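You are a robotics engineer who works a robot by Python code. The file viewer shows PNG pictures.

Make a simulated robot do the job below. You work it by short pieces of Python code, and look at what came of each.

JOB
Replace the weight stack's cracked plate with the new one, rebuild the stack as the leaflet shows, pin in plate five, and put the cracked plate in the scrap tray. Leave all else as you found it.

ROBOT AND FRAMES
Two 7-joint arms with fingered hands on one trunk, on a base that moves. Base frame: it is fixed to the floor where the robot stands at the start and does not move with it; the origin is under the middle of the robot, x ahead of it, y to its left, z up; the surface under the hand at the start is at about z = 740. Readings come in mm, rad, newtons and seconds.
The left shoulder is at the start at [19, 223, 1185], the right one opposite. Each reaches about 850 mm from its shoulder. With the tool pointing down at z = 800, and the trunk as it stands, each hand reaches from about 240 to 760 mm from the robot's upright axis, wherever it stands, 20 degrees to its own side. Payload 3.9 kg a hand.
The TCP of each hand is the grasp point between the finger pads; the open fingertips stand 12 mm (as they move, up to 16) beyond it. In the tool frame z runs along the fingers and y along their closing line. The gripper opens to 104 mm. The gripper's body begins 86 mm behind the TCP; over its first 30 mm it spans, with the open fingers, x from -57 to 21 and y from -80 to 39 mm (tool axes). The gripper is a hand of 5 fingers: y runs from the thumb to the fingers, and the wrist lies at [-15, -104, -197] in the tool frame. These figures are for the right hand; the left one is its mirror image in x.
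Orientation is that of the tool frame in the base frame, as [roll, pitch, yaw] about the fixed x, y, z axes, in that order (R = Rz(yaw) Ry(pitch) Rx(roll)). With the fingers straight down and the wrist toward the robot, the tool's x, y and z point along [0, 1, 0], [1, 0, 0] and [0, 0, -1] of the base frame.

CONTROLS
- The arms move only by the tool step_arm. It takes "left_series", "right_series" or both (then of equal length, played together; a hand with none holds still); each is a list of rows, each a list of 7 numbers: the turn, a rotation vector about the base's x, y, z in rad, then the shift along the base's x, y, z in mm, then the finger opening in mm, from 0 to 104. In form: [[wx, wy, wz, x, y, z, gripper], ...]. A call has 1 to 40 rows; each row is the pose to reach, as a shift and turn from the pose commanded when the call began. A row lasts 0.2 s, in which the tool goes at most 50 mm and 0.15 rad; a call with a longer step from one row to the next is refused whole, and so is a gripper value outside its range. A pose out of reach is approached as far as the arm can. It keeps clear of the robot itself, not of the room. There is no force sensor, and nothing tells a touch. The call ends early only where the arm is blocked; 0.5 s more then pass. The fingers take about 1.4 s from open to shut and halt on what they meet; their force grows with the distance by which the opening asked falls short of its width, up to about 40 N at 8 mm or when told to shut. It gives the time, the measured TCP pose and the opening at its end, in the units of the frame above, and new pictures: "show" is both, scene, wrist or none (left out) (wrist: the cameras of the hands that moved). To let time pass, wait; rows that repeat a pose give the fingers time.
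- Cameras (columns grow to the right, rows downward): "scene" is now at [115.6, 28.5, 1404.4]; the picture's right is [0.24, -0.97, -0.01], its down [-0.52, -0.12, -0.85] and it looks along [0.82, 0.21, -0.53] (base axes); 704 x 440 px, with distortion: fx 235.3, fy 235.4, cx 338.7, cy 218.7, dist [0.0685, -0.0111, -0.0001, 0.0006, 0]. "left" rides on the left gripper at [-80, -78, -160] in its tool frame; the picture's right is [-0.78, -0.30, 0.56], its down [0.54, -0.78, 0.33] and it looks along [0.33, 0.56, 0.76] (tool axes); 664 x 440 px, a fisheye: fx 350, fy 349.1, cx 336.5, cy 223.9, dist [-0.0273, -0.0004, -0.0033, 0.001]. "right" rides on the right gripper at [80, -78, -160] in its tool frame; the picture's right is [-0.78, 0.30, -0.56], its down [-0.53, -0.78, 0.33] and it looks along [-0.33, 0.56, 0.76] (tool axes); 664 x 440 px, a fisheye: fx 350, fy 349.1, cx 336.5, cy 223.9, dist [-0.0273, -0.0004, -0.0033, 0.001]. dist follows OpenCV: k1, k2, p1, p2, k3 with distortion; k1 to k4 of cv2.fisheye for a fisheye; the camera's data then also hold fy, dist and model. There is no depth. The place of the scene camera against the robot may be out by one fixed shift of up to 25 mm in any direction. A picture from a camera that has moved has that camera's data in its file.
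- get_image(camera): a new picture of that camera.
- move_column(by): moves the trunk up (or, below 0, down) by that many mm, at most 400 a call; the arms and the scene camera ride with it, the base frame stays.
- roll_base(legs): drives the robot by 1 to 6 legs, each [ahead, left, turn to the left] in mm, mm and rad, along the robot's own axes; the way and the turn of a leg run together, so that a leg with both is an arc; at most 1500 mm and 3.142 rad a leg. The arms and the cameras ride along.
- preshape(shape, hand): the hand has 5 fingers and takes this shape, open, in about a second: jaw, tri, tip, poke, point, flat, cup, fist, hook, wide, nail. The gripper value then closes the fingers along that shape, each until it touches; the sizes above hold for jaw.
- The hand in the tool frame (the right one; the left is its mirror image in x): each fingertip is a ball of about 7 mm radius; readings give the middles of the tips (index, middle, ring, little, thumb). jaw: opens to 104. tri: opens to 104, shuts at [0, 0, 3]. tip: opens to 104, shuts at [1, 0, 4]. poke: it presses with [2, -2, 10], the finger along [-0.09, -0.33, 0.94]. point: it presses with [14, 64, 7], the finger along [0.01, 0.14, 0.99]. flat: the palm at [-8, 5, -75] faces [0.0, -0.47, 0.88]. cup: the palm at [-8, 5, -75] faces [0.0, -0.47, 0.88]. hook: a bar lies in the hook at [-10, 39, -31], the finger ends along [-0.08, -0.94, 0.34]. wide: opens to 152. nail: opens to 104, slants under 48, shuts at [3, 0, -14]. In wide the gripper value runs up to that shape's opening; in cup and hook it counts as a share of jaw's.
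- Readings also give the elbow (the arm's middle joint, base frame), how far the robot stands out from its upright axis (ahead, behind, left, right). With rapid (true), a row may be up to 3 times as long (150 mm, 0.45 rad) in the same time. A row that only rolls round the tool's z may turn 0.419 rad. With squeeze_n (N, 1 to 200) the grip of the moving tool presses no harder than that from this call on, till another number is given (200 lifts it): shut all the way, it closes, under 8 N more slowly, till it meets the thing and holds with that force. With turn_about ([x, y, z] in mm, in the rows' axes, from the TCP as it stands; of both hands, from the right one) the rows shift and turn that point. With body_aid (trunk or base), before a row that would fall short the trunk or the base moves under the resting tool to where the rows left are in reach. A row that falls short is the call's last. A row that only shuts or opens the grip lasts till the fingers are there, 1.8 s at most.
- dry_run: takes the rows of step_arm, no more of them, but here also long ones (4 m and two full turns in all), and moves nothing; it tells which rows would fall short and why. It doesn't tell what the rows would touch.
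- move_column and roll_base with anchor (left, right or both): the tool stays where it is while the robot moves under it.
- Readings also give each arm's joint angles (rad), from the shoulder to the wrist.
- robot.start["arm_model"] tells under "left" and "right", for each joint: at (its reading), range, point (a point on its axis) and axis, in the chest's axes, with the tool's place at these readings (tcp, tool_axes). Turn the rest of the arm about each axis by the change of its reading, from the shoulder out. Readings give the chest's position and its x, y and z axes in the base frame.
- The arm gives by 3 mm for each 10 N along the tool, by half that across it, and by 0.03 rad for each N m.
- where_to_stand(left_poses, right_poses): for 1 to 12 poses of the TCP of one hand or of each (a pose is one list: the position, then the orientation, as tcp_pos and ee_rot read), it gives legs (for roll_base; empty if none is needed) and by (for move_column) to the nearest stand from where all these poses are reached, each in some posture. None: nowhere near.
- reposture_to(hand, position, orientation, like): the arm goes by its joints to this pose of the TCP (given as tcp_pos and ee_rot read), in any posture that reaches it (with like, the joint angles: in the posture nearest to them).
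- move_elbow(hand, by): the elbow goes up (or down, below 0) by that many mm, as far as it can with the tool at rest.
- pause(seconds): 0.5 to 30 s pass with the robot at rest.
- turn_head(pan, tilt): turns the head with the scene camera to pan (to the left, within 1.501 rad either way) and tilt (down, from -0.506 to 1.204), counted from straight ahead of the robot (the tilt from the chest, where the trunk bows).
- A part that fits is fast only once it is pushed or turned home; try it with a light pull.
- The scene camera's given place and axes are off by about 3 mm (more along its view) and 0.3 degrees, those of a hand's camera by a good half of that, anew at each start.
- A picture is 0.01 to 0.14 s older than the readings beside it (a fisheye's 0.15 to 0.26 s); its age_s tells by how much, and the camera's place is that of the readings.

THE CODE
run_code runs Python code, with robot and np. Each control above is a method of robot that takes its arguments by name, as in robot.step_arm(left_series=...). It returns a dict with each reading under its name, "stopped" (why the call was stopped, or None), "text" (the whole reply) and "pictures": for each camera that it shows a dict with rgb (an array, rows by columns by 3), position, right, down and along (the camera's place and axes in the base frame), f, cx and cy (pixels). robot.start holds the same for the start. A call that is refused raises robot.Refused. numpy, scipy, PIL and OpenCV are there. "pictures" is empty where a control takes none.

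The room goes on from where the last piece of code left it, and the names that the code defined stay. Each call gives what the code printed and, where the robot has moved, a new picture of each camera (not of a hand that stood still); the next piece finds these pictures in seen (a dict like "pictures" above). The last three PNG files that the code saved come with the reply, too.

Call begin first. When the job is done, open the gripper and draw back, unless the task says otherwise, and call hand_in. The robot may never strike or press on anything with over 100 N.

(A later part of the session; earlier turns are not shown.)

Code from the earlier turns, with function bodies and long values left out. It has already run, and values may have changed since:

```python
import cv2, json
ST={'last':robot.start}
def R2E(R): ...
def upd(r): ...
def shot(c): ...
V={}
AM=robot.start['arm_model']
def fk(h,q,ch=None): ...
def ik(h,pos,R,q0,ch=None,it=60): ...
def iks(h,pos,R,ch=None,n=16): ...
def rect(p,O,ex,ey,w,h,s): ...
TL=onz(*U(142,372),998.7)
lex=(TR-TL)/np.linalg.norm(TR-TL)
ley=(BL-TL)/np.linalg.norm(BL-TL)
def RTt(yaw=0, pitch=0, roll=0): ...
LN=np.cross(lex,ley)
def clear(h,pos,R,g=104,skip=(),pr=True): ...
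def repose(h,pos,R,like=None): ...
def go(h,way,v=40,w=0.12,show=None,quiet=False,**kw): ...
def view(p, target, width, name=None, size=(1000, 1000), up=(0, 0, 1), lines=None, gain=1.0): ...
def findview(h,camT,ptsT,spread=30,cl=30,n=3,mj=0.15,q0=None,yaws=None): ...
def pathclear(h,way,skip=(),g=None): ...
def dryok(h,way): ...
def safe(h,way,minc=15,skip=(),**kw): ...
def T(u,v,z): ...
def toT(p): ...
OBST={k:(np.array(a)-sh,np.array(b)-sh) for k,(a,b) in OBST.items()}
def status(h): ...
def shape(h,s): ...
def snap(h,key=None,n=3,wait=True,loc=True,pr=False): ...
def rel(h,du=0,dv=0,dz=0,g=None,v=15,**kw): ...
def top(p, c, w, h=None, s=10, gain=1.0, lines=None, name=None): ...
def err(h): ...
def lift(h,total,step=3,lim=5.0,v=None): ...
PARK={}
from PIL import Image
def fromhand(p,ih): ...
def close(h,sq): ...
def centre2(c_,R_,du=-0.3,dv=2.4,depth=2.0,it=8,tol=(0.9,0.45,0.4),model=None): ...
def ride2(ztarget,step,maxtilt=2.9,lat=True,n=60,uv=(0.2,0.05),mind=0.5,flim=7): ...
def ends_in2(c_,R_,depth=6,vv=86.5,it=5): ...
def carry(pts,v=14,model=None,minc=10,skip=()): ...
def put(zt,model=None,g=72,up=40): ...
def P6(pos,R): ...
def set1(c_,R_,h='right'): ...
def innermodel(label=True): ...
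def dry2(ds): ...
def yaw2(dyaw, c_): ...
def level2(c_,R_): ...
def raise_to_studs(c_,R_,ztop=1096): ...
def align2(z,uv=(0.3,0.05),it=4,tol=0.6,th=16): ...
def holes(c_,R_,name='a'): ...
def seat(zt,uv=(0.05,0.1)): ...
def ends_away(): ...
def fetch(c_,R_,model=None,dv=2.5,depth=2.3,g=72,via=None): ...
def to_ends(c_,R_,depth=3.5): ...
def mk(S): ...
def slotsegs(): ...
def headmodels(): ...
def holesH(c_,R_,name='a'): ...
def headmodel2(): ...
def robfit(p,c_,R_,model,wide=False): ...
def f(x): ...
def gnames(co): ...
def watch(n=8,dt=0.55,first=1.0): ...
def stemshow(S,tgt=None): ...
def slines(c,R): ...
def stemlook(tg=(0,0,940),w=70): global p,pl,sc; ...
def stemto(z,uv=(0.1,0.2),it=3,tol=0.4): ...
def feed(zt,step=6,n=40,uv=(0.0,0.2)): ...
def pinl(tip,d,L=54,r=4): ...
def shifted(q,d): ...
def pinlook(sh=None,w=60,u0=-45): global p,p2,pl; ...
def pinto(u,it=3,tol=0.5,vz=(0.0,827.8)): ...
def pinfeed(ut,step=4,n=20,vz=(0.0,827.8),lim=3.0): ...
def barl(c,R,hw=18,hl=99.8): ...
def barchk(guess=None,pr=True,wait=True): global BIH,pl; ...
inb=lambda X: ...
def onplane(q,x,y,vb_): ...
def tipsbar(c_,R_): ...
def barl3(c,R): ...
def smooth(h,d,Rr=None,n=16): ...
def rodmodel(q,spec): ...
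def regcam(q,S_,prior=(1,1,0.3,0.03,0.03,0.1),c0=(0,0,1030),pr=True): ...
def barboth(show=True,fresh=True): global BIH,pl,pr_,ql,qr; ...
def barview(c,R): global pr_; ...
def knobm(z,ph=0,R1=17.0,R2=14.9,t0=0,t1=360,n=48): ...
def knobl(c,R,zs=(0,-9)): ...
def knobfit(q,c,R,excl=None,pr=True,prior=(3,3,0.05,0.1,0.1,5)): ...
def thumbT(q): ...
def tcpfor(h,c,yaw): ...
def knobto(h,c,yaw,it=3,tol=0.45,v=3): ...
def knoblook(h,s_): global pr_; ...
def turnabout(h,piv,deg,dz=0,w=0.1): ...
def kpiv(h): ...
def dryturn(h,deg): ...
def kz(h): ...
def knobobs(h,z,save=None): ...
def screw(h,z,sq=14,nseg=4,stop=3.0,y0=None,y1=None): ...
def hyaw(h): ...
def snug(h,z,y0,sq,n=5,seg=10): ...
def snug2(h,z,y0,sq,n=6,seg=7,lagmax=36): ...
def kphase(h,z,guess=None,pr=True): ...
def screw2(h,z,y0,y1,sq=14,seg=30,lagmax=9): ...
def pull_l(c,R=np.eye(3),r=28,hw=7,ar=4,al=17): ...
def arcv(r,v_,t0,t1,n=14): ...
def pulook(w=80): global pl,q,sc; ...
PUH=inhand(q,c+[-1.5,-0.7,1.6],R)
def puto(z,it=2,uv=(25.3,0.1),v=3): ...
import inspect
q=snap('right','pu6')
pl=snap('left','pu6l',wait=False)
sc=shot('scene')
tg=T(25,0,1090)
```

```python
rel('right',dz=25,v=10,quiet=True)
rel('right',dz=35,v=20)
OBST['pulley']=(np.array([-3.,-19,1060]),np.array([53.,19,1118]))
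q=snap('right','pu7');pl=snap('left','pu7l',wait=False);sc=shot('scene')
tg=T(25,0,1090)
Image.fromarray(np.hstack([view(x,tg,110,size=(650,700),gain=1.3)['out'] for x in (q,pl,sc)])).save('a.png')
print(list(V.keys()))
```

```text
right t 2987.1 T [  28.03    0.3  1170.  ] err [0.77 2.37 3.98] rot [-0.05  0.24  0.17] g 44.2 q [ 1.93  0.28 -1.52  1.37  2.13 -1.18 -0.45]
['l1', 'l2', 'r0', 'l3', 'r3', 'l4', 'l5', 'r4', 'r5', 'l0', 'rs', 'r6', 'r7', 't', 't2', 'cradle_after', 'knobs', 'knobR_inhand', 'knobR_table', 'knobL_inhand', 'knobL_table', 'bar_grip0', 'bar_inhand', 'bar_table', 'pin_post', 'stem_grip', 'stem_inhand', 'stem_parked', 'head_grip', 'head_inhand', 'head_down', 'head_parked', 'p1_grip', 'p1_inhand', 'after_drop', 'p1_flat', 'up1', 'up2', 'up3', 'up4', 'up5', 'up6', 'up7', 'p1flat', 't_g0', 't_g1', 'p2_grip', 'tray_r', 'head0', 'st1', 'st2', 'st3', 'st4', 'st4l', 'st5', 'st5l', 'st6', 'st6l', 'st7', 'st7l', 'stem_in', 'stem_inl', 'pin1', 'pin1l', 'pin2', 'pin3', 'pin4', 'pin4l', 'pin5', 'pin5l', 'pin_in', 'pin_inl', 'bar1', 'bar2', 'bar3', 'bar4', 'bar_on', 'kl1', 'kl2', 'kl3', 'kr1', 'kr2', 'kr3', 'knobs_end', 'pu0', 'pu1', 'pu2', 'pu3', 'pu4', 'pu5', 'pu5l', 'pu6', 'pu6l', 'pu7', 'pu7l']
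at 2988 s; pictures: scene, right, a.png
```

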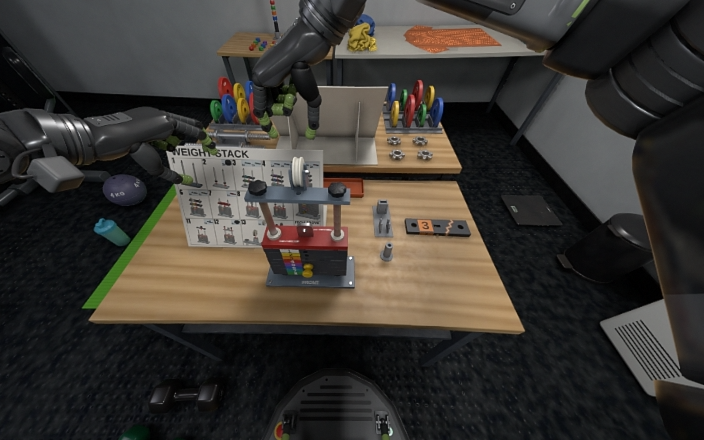

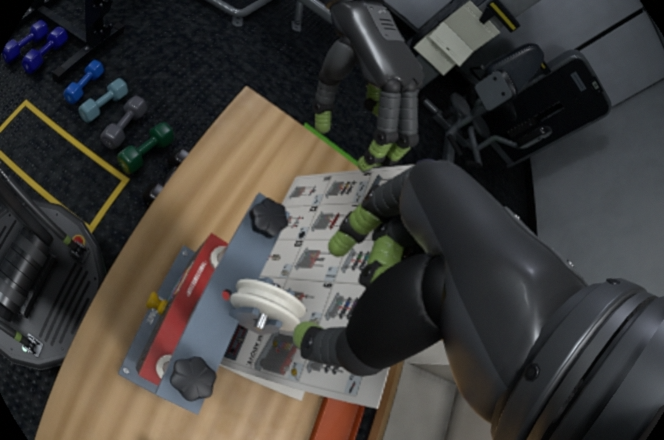

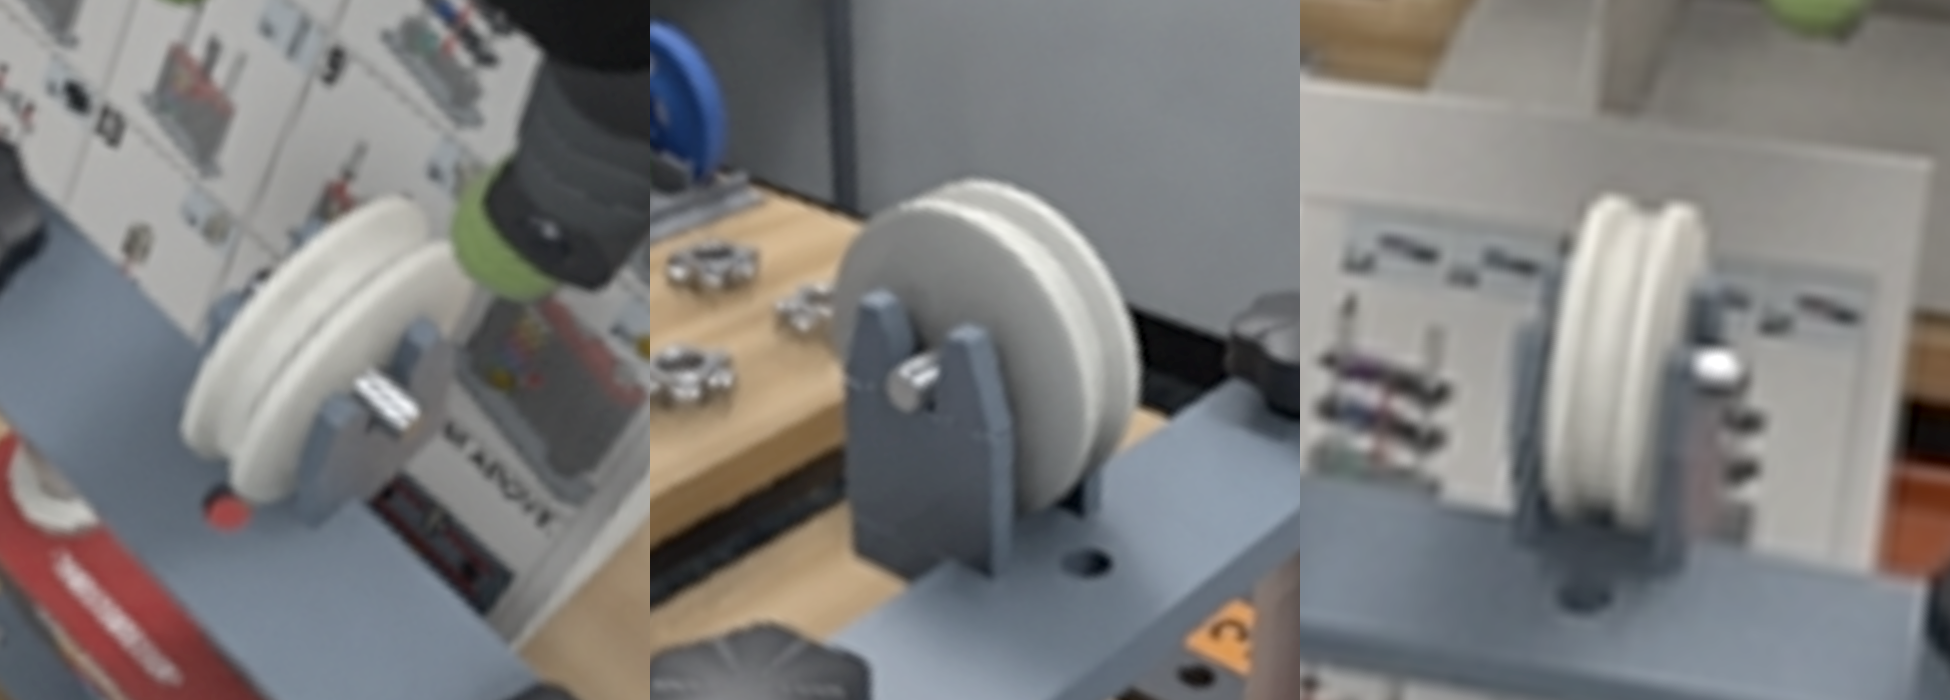

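```python
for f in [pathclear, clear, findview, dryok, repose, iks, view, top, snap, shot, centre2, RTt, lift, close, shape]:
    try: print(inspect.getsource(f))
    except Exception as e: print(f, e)
safe('right',[(T(40,-130,1172),None),(T(100,-200,1110),None)],v=40)
```

```text
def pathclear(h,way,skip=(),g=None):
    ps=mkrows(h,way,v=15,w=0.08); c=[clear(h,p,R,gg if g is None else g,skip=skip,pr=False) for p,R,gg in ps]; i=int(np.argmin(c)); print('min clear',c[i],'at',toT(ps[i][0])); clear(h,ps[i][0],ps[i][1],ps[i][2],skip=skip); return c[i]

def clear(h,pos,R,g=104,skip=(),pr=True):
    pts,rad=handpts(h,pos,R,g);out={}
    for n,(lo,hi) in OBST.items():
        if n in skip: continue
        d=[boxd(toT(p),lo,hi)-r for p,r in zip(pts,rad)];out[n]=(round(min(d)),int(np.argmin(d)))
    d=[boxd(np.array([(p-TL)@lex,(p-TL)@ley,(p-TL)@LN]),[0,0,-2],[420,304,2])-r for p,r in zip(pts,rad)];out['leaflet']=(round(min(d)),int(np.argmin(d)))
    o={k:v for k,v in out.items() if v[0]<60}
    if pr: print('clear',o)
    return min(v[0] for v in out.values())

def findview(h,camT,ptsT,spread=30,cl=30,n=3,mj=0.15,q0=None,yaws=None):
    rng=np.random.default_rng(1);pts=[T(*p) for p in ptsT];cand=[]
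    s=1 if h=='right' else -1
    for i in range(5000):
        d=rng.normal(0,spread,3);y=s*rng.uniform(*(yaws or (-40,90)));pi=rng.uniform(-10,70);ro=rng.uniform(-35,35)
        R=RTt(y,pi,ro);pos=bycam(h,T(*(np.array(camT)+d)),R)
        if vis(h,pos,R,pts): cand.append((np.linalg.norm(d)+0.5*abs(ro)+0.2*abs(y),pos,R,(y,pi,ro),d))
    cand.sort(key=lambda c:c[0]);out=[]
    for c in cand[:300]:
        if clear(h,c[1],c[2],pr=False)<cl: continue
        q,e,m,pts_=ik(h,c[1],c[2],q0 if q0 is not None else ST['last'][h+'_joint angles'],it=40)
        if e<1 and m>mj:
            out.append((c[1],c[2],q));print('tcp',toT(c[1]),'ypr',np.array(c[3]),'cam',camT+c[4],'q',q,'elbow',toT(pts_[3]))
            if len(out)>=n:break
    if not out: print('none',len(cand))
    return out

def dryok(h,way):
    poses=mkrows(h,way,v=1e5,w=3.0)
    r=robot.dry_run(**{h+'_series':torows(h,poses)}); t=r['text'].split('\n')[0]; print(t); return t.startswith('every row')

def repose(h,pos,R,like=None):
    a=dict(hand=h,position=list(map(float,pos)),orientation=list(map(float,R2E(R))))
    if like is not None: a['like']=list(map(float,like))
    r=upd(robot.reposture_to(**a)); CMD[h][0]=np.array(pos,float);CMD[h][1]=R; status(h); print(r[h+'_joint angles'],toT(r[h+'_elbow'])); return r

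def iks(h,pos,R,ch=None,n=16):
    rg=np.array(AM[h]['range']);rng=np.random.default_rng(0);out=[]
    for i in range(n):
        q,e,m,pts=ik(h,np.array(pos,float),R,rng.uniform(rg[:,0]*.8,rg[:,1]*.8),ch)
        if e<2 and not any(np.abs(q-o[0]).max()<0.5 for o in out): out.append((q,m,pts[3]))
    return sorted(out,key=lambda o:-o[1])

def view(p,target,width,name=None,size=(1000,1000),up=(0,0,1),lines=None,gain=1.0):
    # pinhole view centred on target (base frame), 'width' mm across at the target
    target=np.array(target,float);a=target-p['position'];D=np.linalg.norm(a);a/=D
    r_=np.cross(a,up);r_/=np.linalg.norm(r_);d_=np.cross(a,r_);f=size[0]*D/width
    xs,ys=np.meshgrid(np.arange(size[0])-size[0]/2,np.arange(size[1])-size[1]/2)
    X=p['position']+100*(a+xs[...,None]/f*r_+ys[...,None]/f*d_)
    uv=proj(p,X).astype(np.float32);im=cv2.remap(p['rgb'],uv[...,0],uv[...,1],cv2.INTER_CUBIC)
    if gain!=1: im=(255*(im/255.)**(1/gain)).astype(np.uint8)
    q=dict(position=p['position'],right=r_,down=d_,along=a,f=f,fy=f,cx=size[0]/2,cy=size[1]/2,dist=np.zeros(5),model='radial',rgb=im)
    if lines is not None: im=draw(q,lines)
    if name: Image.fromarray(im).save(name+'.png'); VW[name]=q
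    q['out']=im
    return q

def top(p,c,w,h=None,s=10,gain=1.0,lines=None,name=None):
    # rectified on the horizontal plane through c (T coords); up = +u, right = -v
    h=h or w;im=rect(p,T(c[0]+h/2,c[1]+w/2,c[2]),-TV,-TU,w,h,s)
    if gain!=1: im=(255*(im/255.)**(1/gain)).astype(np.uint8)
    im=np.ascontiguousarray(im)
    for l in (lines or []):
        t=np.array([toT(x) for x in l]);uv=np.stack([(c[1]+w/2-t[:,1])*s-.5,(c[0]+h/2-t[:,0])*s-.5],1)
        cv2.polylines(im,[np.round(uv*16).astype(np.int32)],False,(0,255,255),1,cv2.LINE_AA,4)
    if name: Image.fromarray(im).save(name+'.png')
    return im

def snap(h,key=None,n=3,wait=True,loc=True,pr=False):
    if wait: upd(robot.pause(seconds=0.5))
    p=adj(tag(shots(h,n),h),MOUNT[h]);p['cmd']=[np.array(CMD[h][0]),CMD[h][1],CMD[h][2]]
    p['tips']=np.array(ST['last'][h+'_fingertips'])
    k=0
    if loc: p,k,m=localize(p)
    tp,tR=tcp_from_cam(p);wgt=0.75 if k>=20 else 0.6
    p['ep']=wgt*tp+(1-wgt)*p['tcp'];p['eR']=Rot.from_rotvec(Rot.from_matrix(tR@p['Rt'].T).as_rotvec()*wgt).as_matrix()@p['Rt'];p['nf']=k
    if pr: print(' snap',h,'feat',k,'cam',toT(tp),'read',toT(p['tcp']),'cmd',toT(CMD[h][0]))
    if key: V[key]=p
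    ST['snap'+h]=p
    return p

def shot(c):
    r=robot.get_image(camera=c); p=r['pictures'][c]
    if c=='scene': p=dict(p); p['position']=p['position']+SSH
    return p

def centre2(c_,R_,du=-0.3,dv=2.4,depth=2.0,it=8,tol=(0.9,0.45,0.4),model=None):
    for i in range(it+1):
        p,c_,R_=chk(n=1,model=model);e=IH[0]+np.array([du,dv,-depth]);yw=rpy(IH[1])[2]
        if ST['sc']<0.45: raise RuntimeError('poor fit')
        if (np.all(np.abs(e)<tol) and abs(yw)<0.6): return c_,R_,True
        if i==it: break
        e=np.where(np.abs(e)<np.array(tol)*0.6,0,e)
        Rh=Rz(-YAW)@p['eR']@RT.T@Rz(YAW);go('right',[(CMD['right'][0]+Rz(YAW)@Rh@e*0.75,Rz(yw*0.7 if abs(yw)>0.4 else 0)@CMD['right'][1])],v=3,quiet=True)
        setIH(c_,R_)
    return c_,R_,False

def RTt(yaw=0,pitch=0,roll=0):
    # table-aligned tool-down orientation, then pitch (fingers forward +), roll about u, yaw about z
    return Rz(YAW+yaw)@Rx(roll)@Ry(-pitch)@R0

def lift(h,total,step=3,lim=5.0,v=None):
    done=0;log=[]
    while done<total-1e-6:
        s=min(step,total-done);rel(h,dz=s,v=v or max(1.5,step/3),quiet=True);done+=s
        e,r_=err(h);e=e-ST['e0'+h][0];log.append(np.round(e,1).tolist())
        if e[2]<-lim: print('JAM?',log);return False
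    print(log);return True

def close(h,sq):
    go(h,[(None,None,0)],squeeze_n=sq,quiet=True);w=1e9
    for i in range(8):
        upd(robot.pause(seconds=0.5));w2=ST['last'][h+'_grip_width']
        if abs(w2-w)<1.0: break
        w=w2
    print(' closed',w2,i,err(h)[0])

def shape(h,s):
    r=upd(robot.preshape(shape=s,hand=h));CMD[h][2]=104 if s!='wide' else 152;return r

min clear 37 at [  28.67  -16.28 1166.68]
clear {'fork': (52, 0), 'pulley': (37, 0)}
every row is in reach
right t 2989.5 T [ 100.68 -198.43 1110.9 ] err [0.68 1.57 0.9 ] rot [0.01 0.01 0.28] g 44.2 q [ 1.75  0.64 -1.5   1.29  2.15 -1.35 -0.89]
at 2990 s; pictures: scene, right
```

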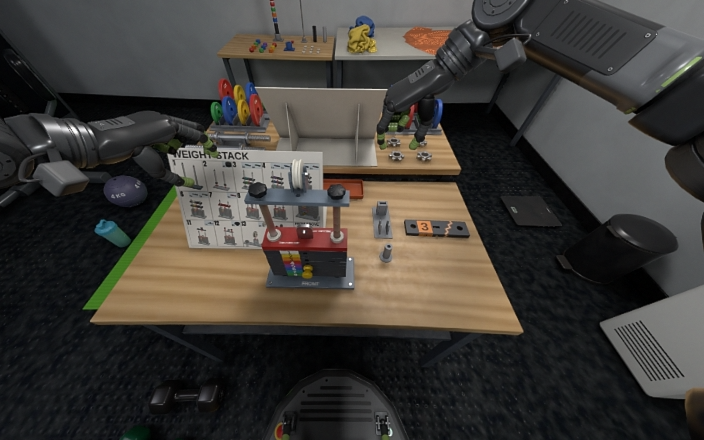

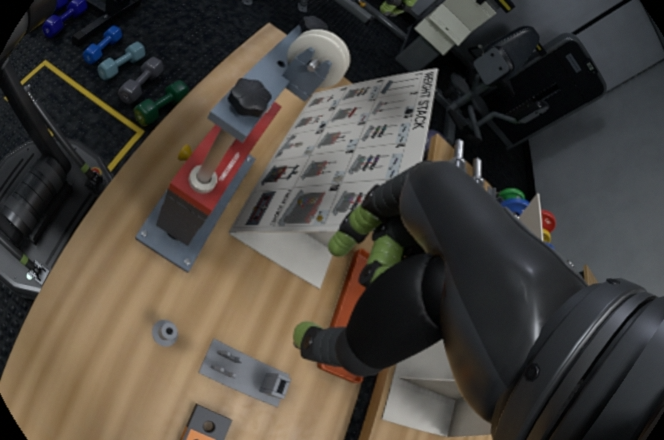

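```python
print(toT(TL),lex,ley,LN)
ims=[]
for k in ['l1','l2','r0','l3','r3','l4','l5','r4','r5','l0','rs','r6','r7']:
    p=V[k]; print(k,toT(p['position']).round(0))
    im=rect(p,TL,lex,ley,420,304,1.15)
    im=np.ascontiguousarray(im);cv2.putText(im,k,(5,20),0,0.7,(255,0,0),2);ims.append(im)
while len(ims)%4: ims.append(np.zeros_like(ims[0]))
Image.fromarray(np.vstack([np.hstack(ims[i:i+4]) for i in range(0,len(ims),4)])).save('a.png')
```

```text
[238.15 394.59 998.7 ] [-0.18 -0.98  0.  ] [-0.53  0.08 -0.85] [ 0.83 -0.15 -0.53]
l1 [-212.  254. 1132.]
l2 [-96. 240. 985.]
r0 [-146. -376. 1245.]
l3 [-217.  138.  994.]
r3 [-193. -161.  992.]
l4 [-156.  182. 1170.]
l5 [-131.  155. 1203.]
r4 [-136. -179. 1182.]
r5 [-126. -157. 1209.]
l0 [-301.  -46. 1409.]
rs [-177. -271. 1472.]
r6 [  53. -257. 1014.]
r7 [  60. -320. 1034.]
at 2990 s; pictures: a.png
```

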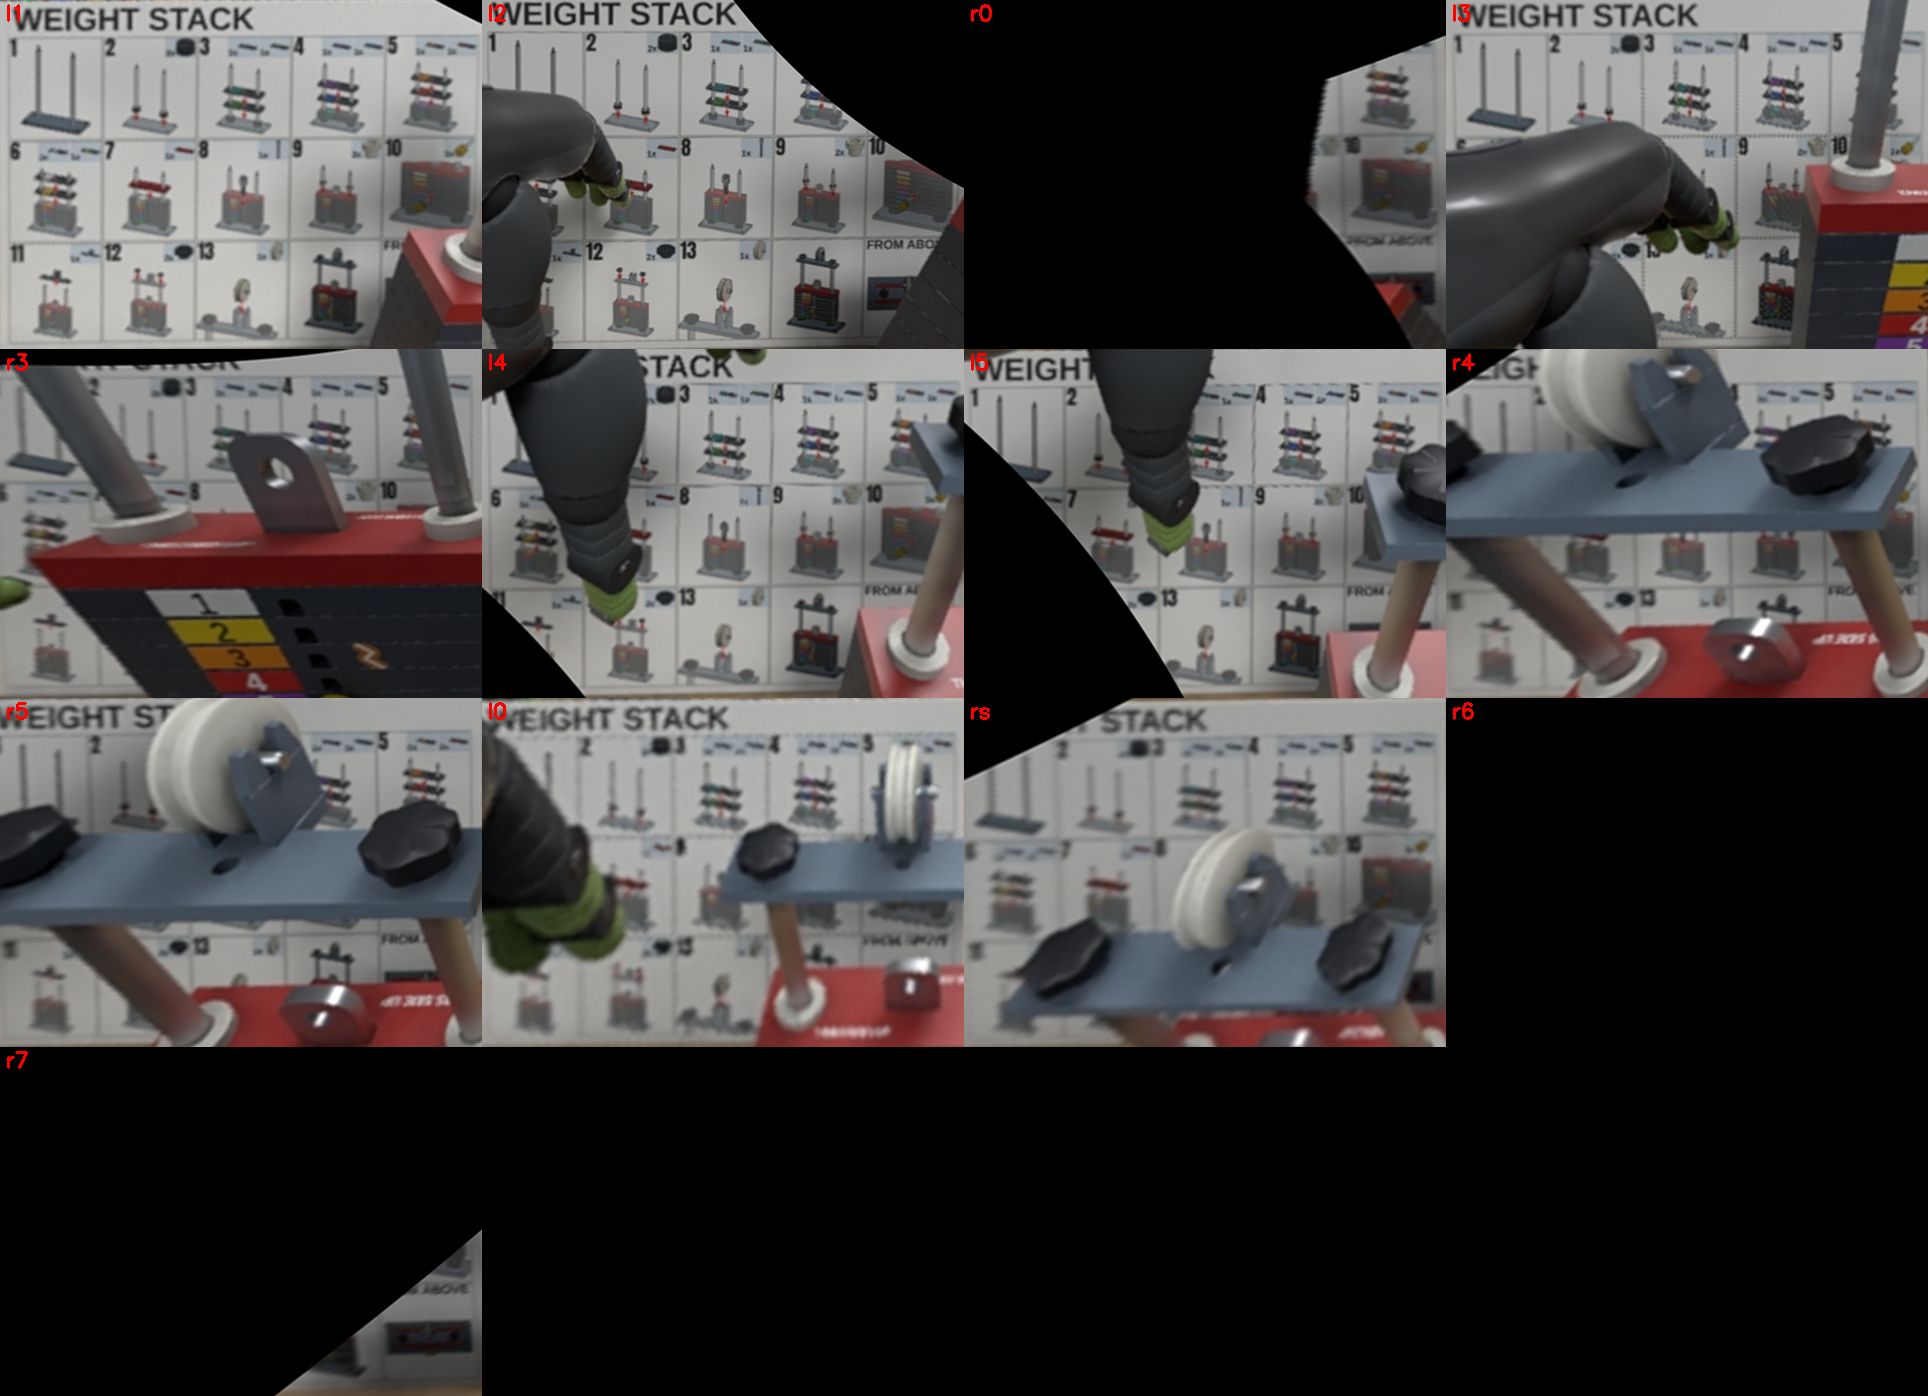

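```python
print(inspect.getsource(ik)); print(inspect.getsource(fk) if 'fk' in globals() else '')
r=ST['last'];print({k:v for k,v in r.items() if k not in('text','pictures')})
q=snap('right','tray2',wait=False)
ims=[]
for k in ['tray_r','st1','st2','tray2']:
    p=V[k];print(k,toT(p['position']))
    ims.append(np.ascontiguousarray(p['rgb']))
Image.fromarray(np.vstack([np.hstack(ims[:2]),np.hstack(ims[2:])])).save('a.png')
for ro in (0,10,20):
    for sg in (1,):
        R=RTt(0,0,sg*ro);print(ro,toT(T(355,-50,762)+R@np.array([-15,-104,-197.])))
        w=robot.where_to_stand(right_poses=[list(map(float,np.r_[T(355,-50,762),R2E(R)])),list(map(float,np.r_[T(355,-250,800),R2E(R)]))]);print(w['text'] if w else w)
```

```text
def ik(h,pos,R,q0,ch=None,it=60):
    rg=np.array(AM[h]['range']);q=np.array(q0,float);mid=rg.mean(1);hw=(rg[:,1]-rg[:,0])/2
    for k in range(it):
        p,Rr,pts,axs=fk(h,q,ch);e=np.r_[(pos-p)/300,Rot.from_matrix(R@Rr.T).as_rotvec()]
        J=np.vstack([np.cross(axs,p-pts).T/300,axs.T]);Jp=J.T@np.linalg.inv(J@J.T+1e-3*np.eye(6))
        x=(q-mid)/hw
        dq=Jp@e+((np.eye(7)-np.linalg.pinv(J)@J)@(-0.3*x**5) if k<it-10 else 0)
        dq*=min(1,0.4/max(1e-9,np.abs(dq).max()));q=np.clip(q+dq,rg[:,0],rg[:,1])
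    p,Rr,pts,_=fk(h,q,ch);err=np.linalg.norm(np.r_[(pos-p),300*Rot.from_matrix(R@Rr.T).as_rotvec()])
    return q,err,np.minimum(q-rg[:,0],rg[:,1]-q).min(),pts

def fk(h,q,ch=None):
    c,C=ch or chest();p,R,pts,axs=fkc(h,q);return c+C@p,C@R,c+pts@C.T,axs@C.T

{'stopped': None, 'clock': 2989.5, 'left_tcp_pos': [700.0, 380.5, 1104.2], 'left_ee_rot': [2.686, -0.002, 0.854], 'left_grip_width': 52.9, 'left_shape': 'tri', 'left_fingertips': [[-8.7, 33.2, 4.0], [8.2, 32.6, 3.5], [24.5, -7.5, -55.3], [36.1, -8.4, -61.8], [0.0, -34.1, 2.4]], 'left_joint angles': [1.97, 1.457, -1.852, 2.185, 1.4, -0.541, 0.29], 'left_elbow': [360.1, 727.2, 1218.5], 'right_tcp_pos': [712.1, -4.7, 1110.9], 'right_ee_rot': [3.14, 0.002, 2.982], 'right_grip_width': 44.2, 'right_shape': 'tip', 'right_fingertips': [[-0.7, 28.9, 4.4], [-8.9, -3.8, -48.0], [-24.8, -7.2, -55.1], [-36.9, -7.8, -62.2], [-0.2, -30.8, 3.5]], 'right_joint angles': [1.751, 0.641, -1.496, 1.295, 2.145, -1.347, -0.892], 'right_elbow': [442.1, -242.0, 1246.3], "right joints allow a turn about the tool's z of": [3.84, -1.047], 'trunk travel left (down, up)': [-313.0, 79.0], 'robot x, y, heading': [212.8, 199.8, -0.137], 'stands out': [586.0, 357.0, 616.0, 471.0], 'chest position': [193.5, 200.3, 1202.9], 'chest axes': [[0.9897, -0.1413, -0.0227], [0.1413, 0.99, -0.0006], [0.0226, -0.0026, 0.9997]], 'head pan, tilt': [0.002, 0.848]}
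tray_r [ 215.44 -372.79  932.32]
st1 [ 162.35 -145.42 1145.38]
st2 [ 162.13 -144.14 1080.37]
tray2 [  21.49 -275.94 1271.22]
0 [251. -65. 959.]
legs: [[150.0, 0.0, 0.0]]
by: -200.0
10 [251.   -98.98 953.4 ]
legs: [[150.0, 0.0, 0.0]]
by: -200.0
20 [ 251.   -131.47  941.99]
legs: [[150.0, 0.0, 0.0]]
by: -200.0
at 2990 s; pictures: scene, a.png
```

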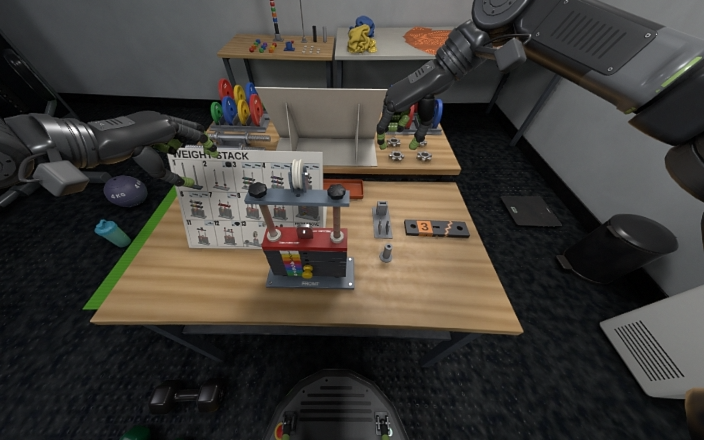

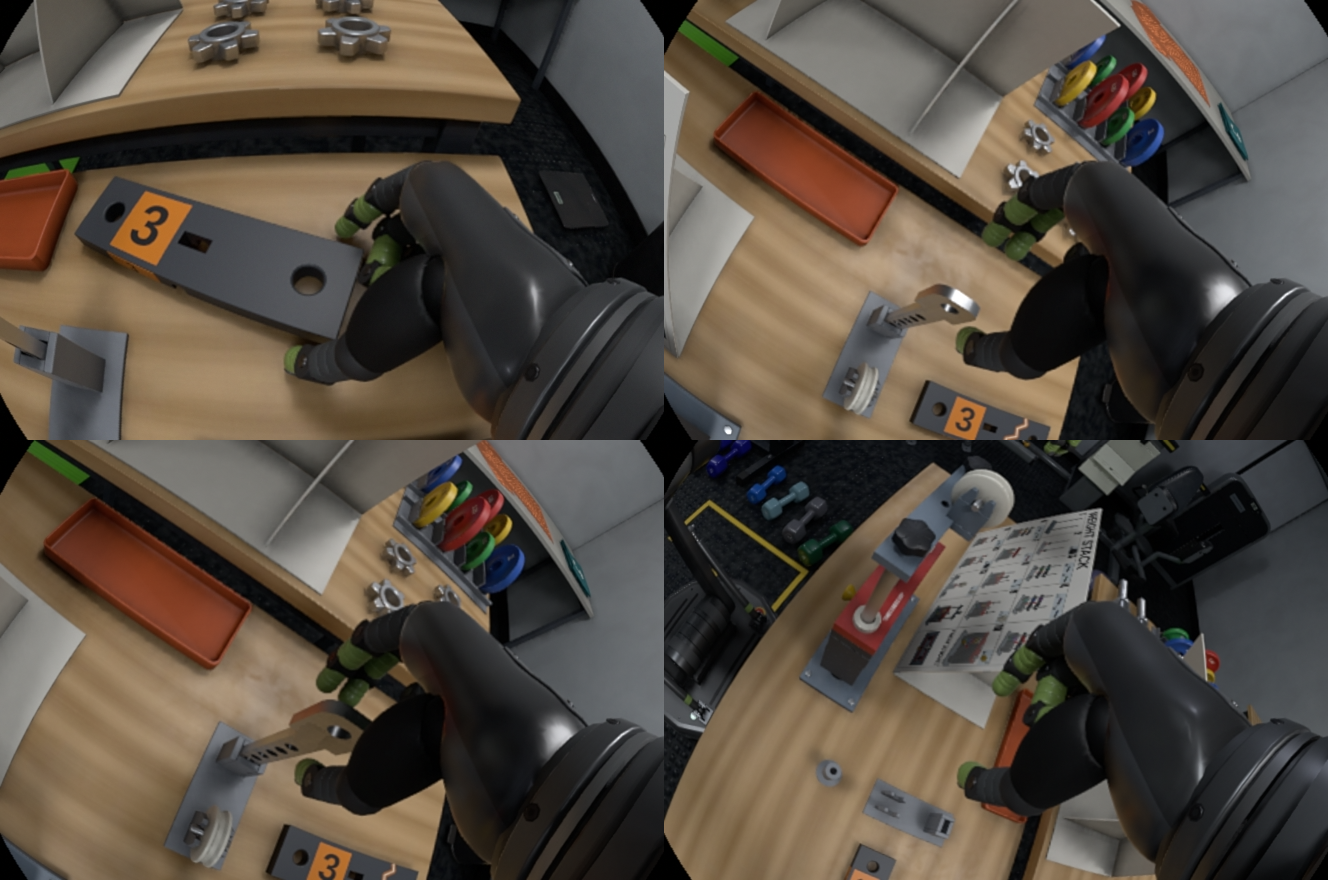

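```python
ims=[]
for k in ['st1','st2','tray_r']:
    ims.append(top(V[k],(355,-50,755),300,150,s=4.2,gain=1.2))
Image.fromarray(np.vstack(ims)).save('a.png')
print(AM['right'])
print(fk('right',ST['last']['right_joint angles'])[2])
```

```text
{'at': [2.23367, 0.47473, -1.45019, 1.39975, -1.60256, 1.68023, -2.21849], 'range': [[-1.15192, 2.96706], [-0.40143, 2.56563], [-2.56563, 2.56563], [0.03491, 2.51327], [-2.86234, 2.86234], [-2.00713, 2.00713], [-3.00197, 3.00197]], 'point': [[39.2, -154.6, 0.5], [39.2, -224.1, 0.4], [108.1, -269.0, 54.2], [274.4, -356.3, 187.3], [325.8, -291.7, 241.5], [407.7, -128.8, 336.7], [442.2, -128.7, 293.9]], 'axis': [[0.0, -1.0, -0.0009], [0.6159, 0.0007, -0.7878], [0.7007, -0.4575, 0.5475], [-0.6548, -0.1077, 0.7481], [0.3984, 0.792, 0.4627], [-0.6212, 0.6041, -0.4991], [0.6273, 0.0016, -0.7788]], 'slides': [False, False, False, False, False, False, False], 'tcp': [518.5, -113.4, 142.9], 'tool_axes': [[-0.0002, 1.0, 0.0019], [0.9995, 0.0001, 0.0323], [0.0323, 0.0019, -0.9995]]}
[[ 210.46   41.71 1202.6 ]
 [ 200.62  -27.1  1202.55]
 [ 269.38  -96.22 1214.93]
 [ 443.35 -243.46 1247.28]
 [ 535.16 -213.33 1267.68]
 [ 709.72 -112.25 1307.93]
 [ 715.23  -79.52 1264.12]]
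at 2990 s; pictures: a.png
```

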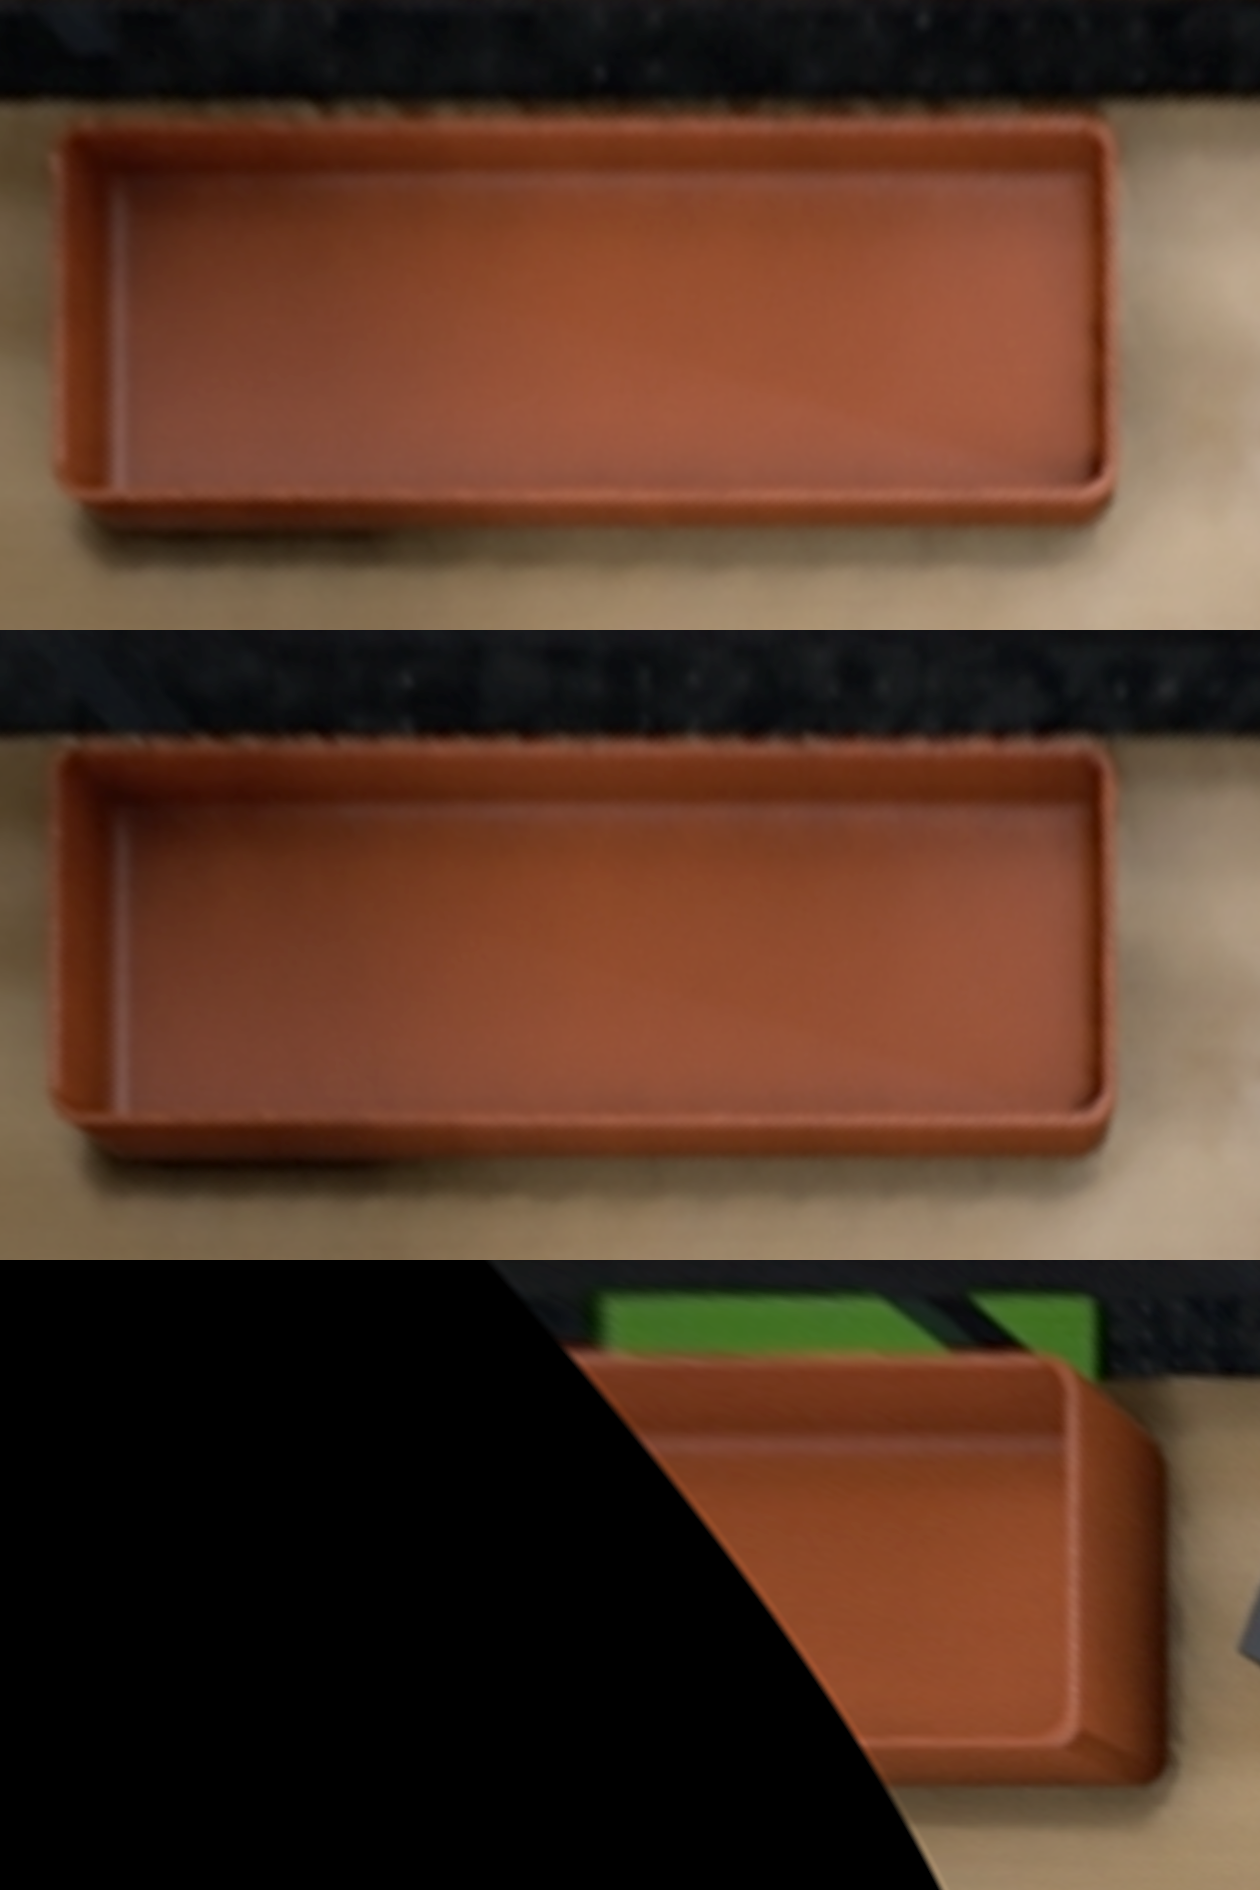

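```python
safe('left',[(T(-60,240,1103),None),(T(-170,300,1060),RTt(0,10))],v=40)
print(ST['last']['stands out'],toT(np.array(ST['last']['left_elbow'])))
HP={}
for k,(pa,ti) in {'d':(0,1.2),'r':(-1.5,1.2),'l':(1.5,1.2)}.items():
    upd(robot.turn_head(pan=pa,tilt=ti));upd(robot.pause(seconds=0.5));HP[k]=shot('scene')
upd(robot.turn_head(pan=0,tilt=0.848))
Image.fromarray(np.vstack([np.hstack([HP['l']['rgb'],HP['r']['rgb']]),np.hstack([HP['d']['rgb'],q['rgb'],np.zeros((440,40,3),np.uint8)])])).save('a.png')
Image.fromarray(np.hstack([top(HP[k],(-425,-100,0),1600,1600,s=0.4,gain=1.8) for k in 'ldr'])).save('b.png')
```

```text
min clear 77 at [  18.34  188.15 1103.35]
clear {}
left hand would fall short: row 2 (row 2: joint 4 at its end (1 is at the shoulder); short by 62.0 mm and 0.279 rad; the last pose is in reach with the trunk moved by -150.0 mm; with body_aid the robot looks for a place from which the rows are in reach)
Traceback (most recent call last):
  File "code307", line 1, in <module>
    safe('left',[(T(-60,240,1103),None),(T(-170,300,1060),RTt(0,10))],v=40)
    ~~~~^^^^^^^^^^^^^^^^^^^^^^^^^^^^^^^^^^^^^^^^^^^^^^^^^^^^^^^^^^^^^^^^^^^
  File "code18", line 9, in safe
    if not dryok(h,way): raise RuntimeError('reach')
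                         ^^^^^^^^^^^^^^^^^^^^^^^^^^^
RuntimeError: reach
at 2990 s; pictures: scene
```

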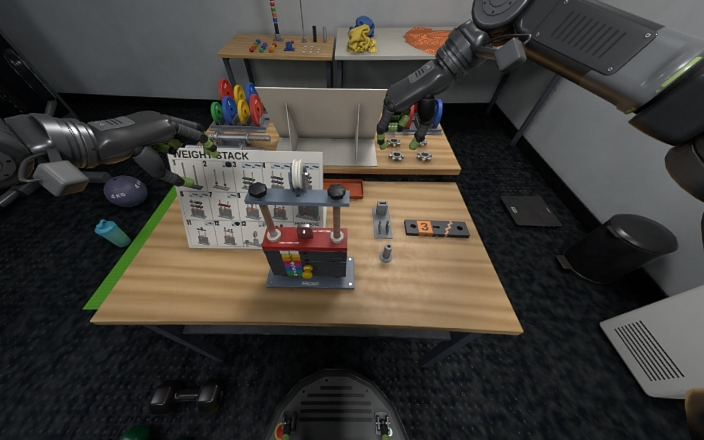

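```python
safe('left',[(T(-40,260,1103),None),(T(-50,380,1070),RTt(10,15))],v=40)
print(ST['last']['stands out'],toT(np.array(ST['last']['left_elbow'])))
HP={}
for k,(pa,ti) in {'d':(0,1.2),'r':(-1.5,1.2),'l':(1.5,1.2)}.items():
    upd(robot.turn_head(pan=pa,tilt=ti));upd(robot.pause(seconds=0.5));HP[k]=shot('scene')
upd(robot.turn_head(pan=0,tilt=0.848))
Image.fromarray(np.vstack([np.hstack([HP['l']['rgb'],HP['r']['rgb']]),np.hstack([HP['d']['rgb'],q['rgb'],np.zeros((440,40,3),np.uint8)])])).save('a.png')
Image.fromarray(np.hstack([top(HP[k],(-425,-100,0),1600,1600,s=0.4,gain=1.8) for k in 'ldr'])).save('b.png')
```

```text
min clear 80 at [  20.84  190.65 1103.35]
clear {}
every row is in reach
left t 2992.7 T [ -54.07  378.29 1070.6 ] err [-4.07 -1.71  0.6 ] rot [-0.05 -0.4  -0.24] g 52.9 q [ 1.93  1.87 -1.71  2.27  1.09 -1.01  0.67]
[585.0, 358.0, 608.0, 471.0] [-486.78  463.01 1175.1 ]
at 3002 s; pictures: scene, left, a.png, b.png
```

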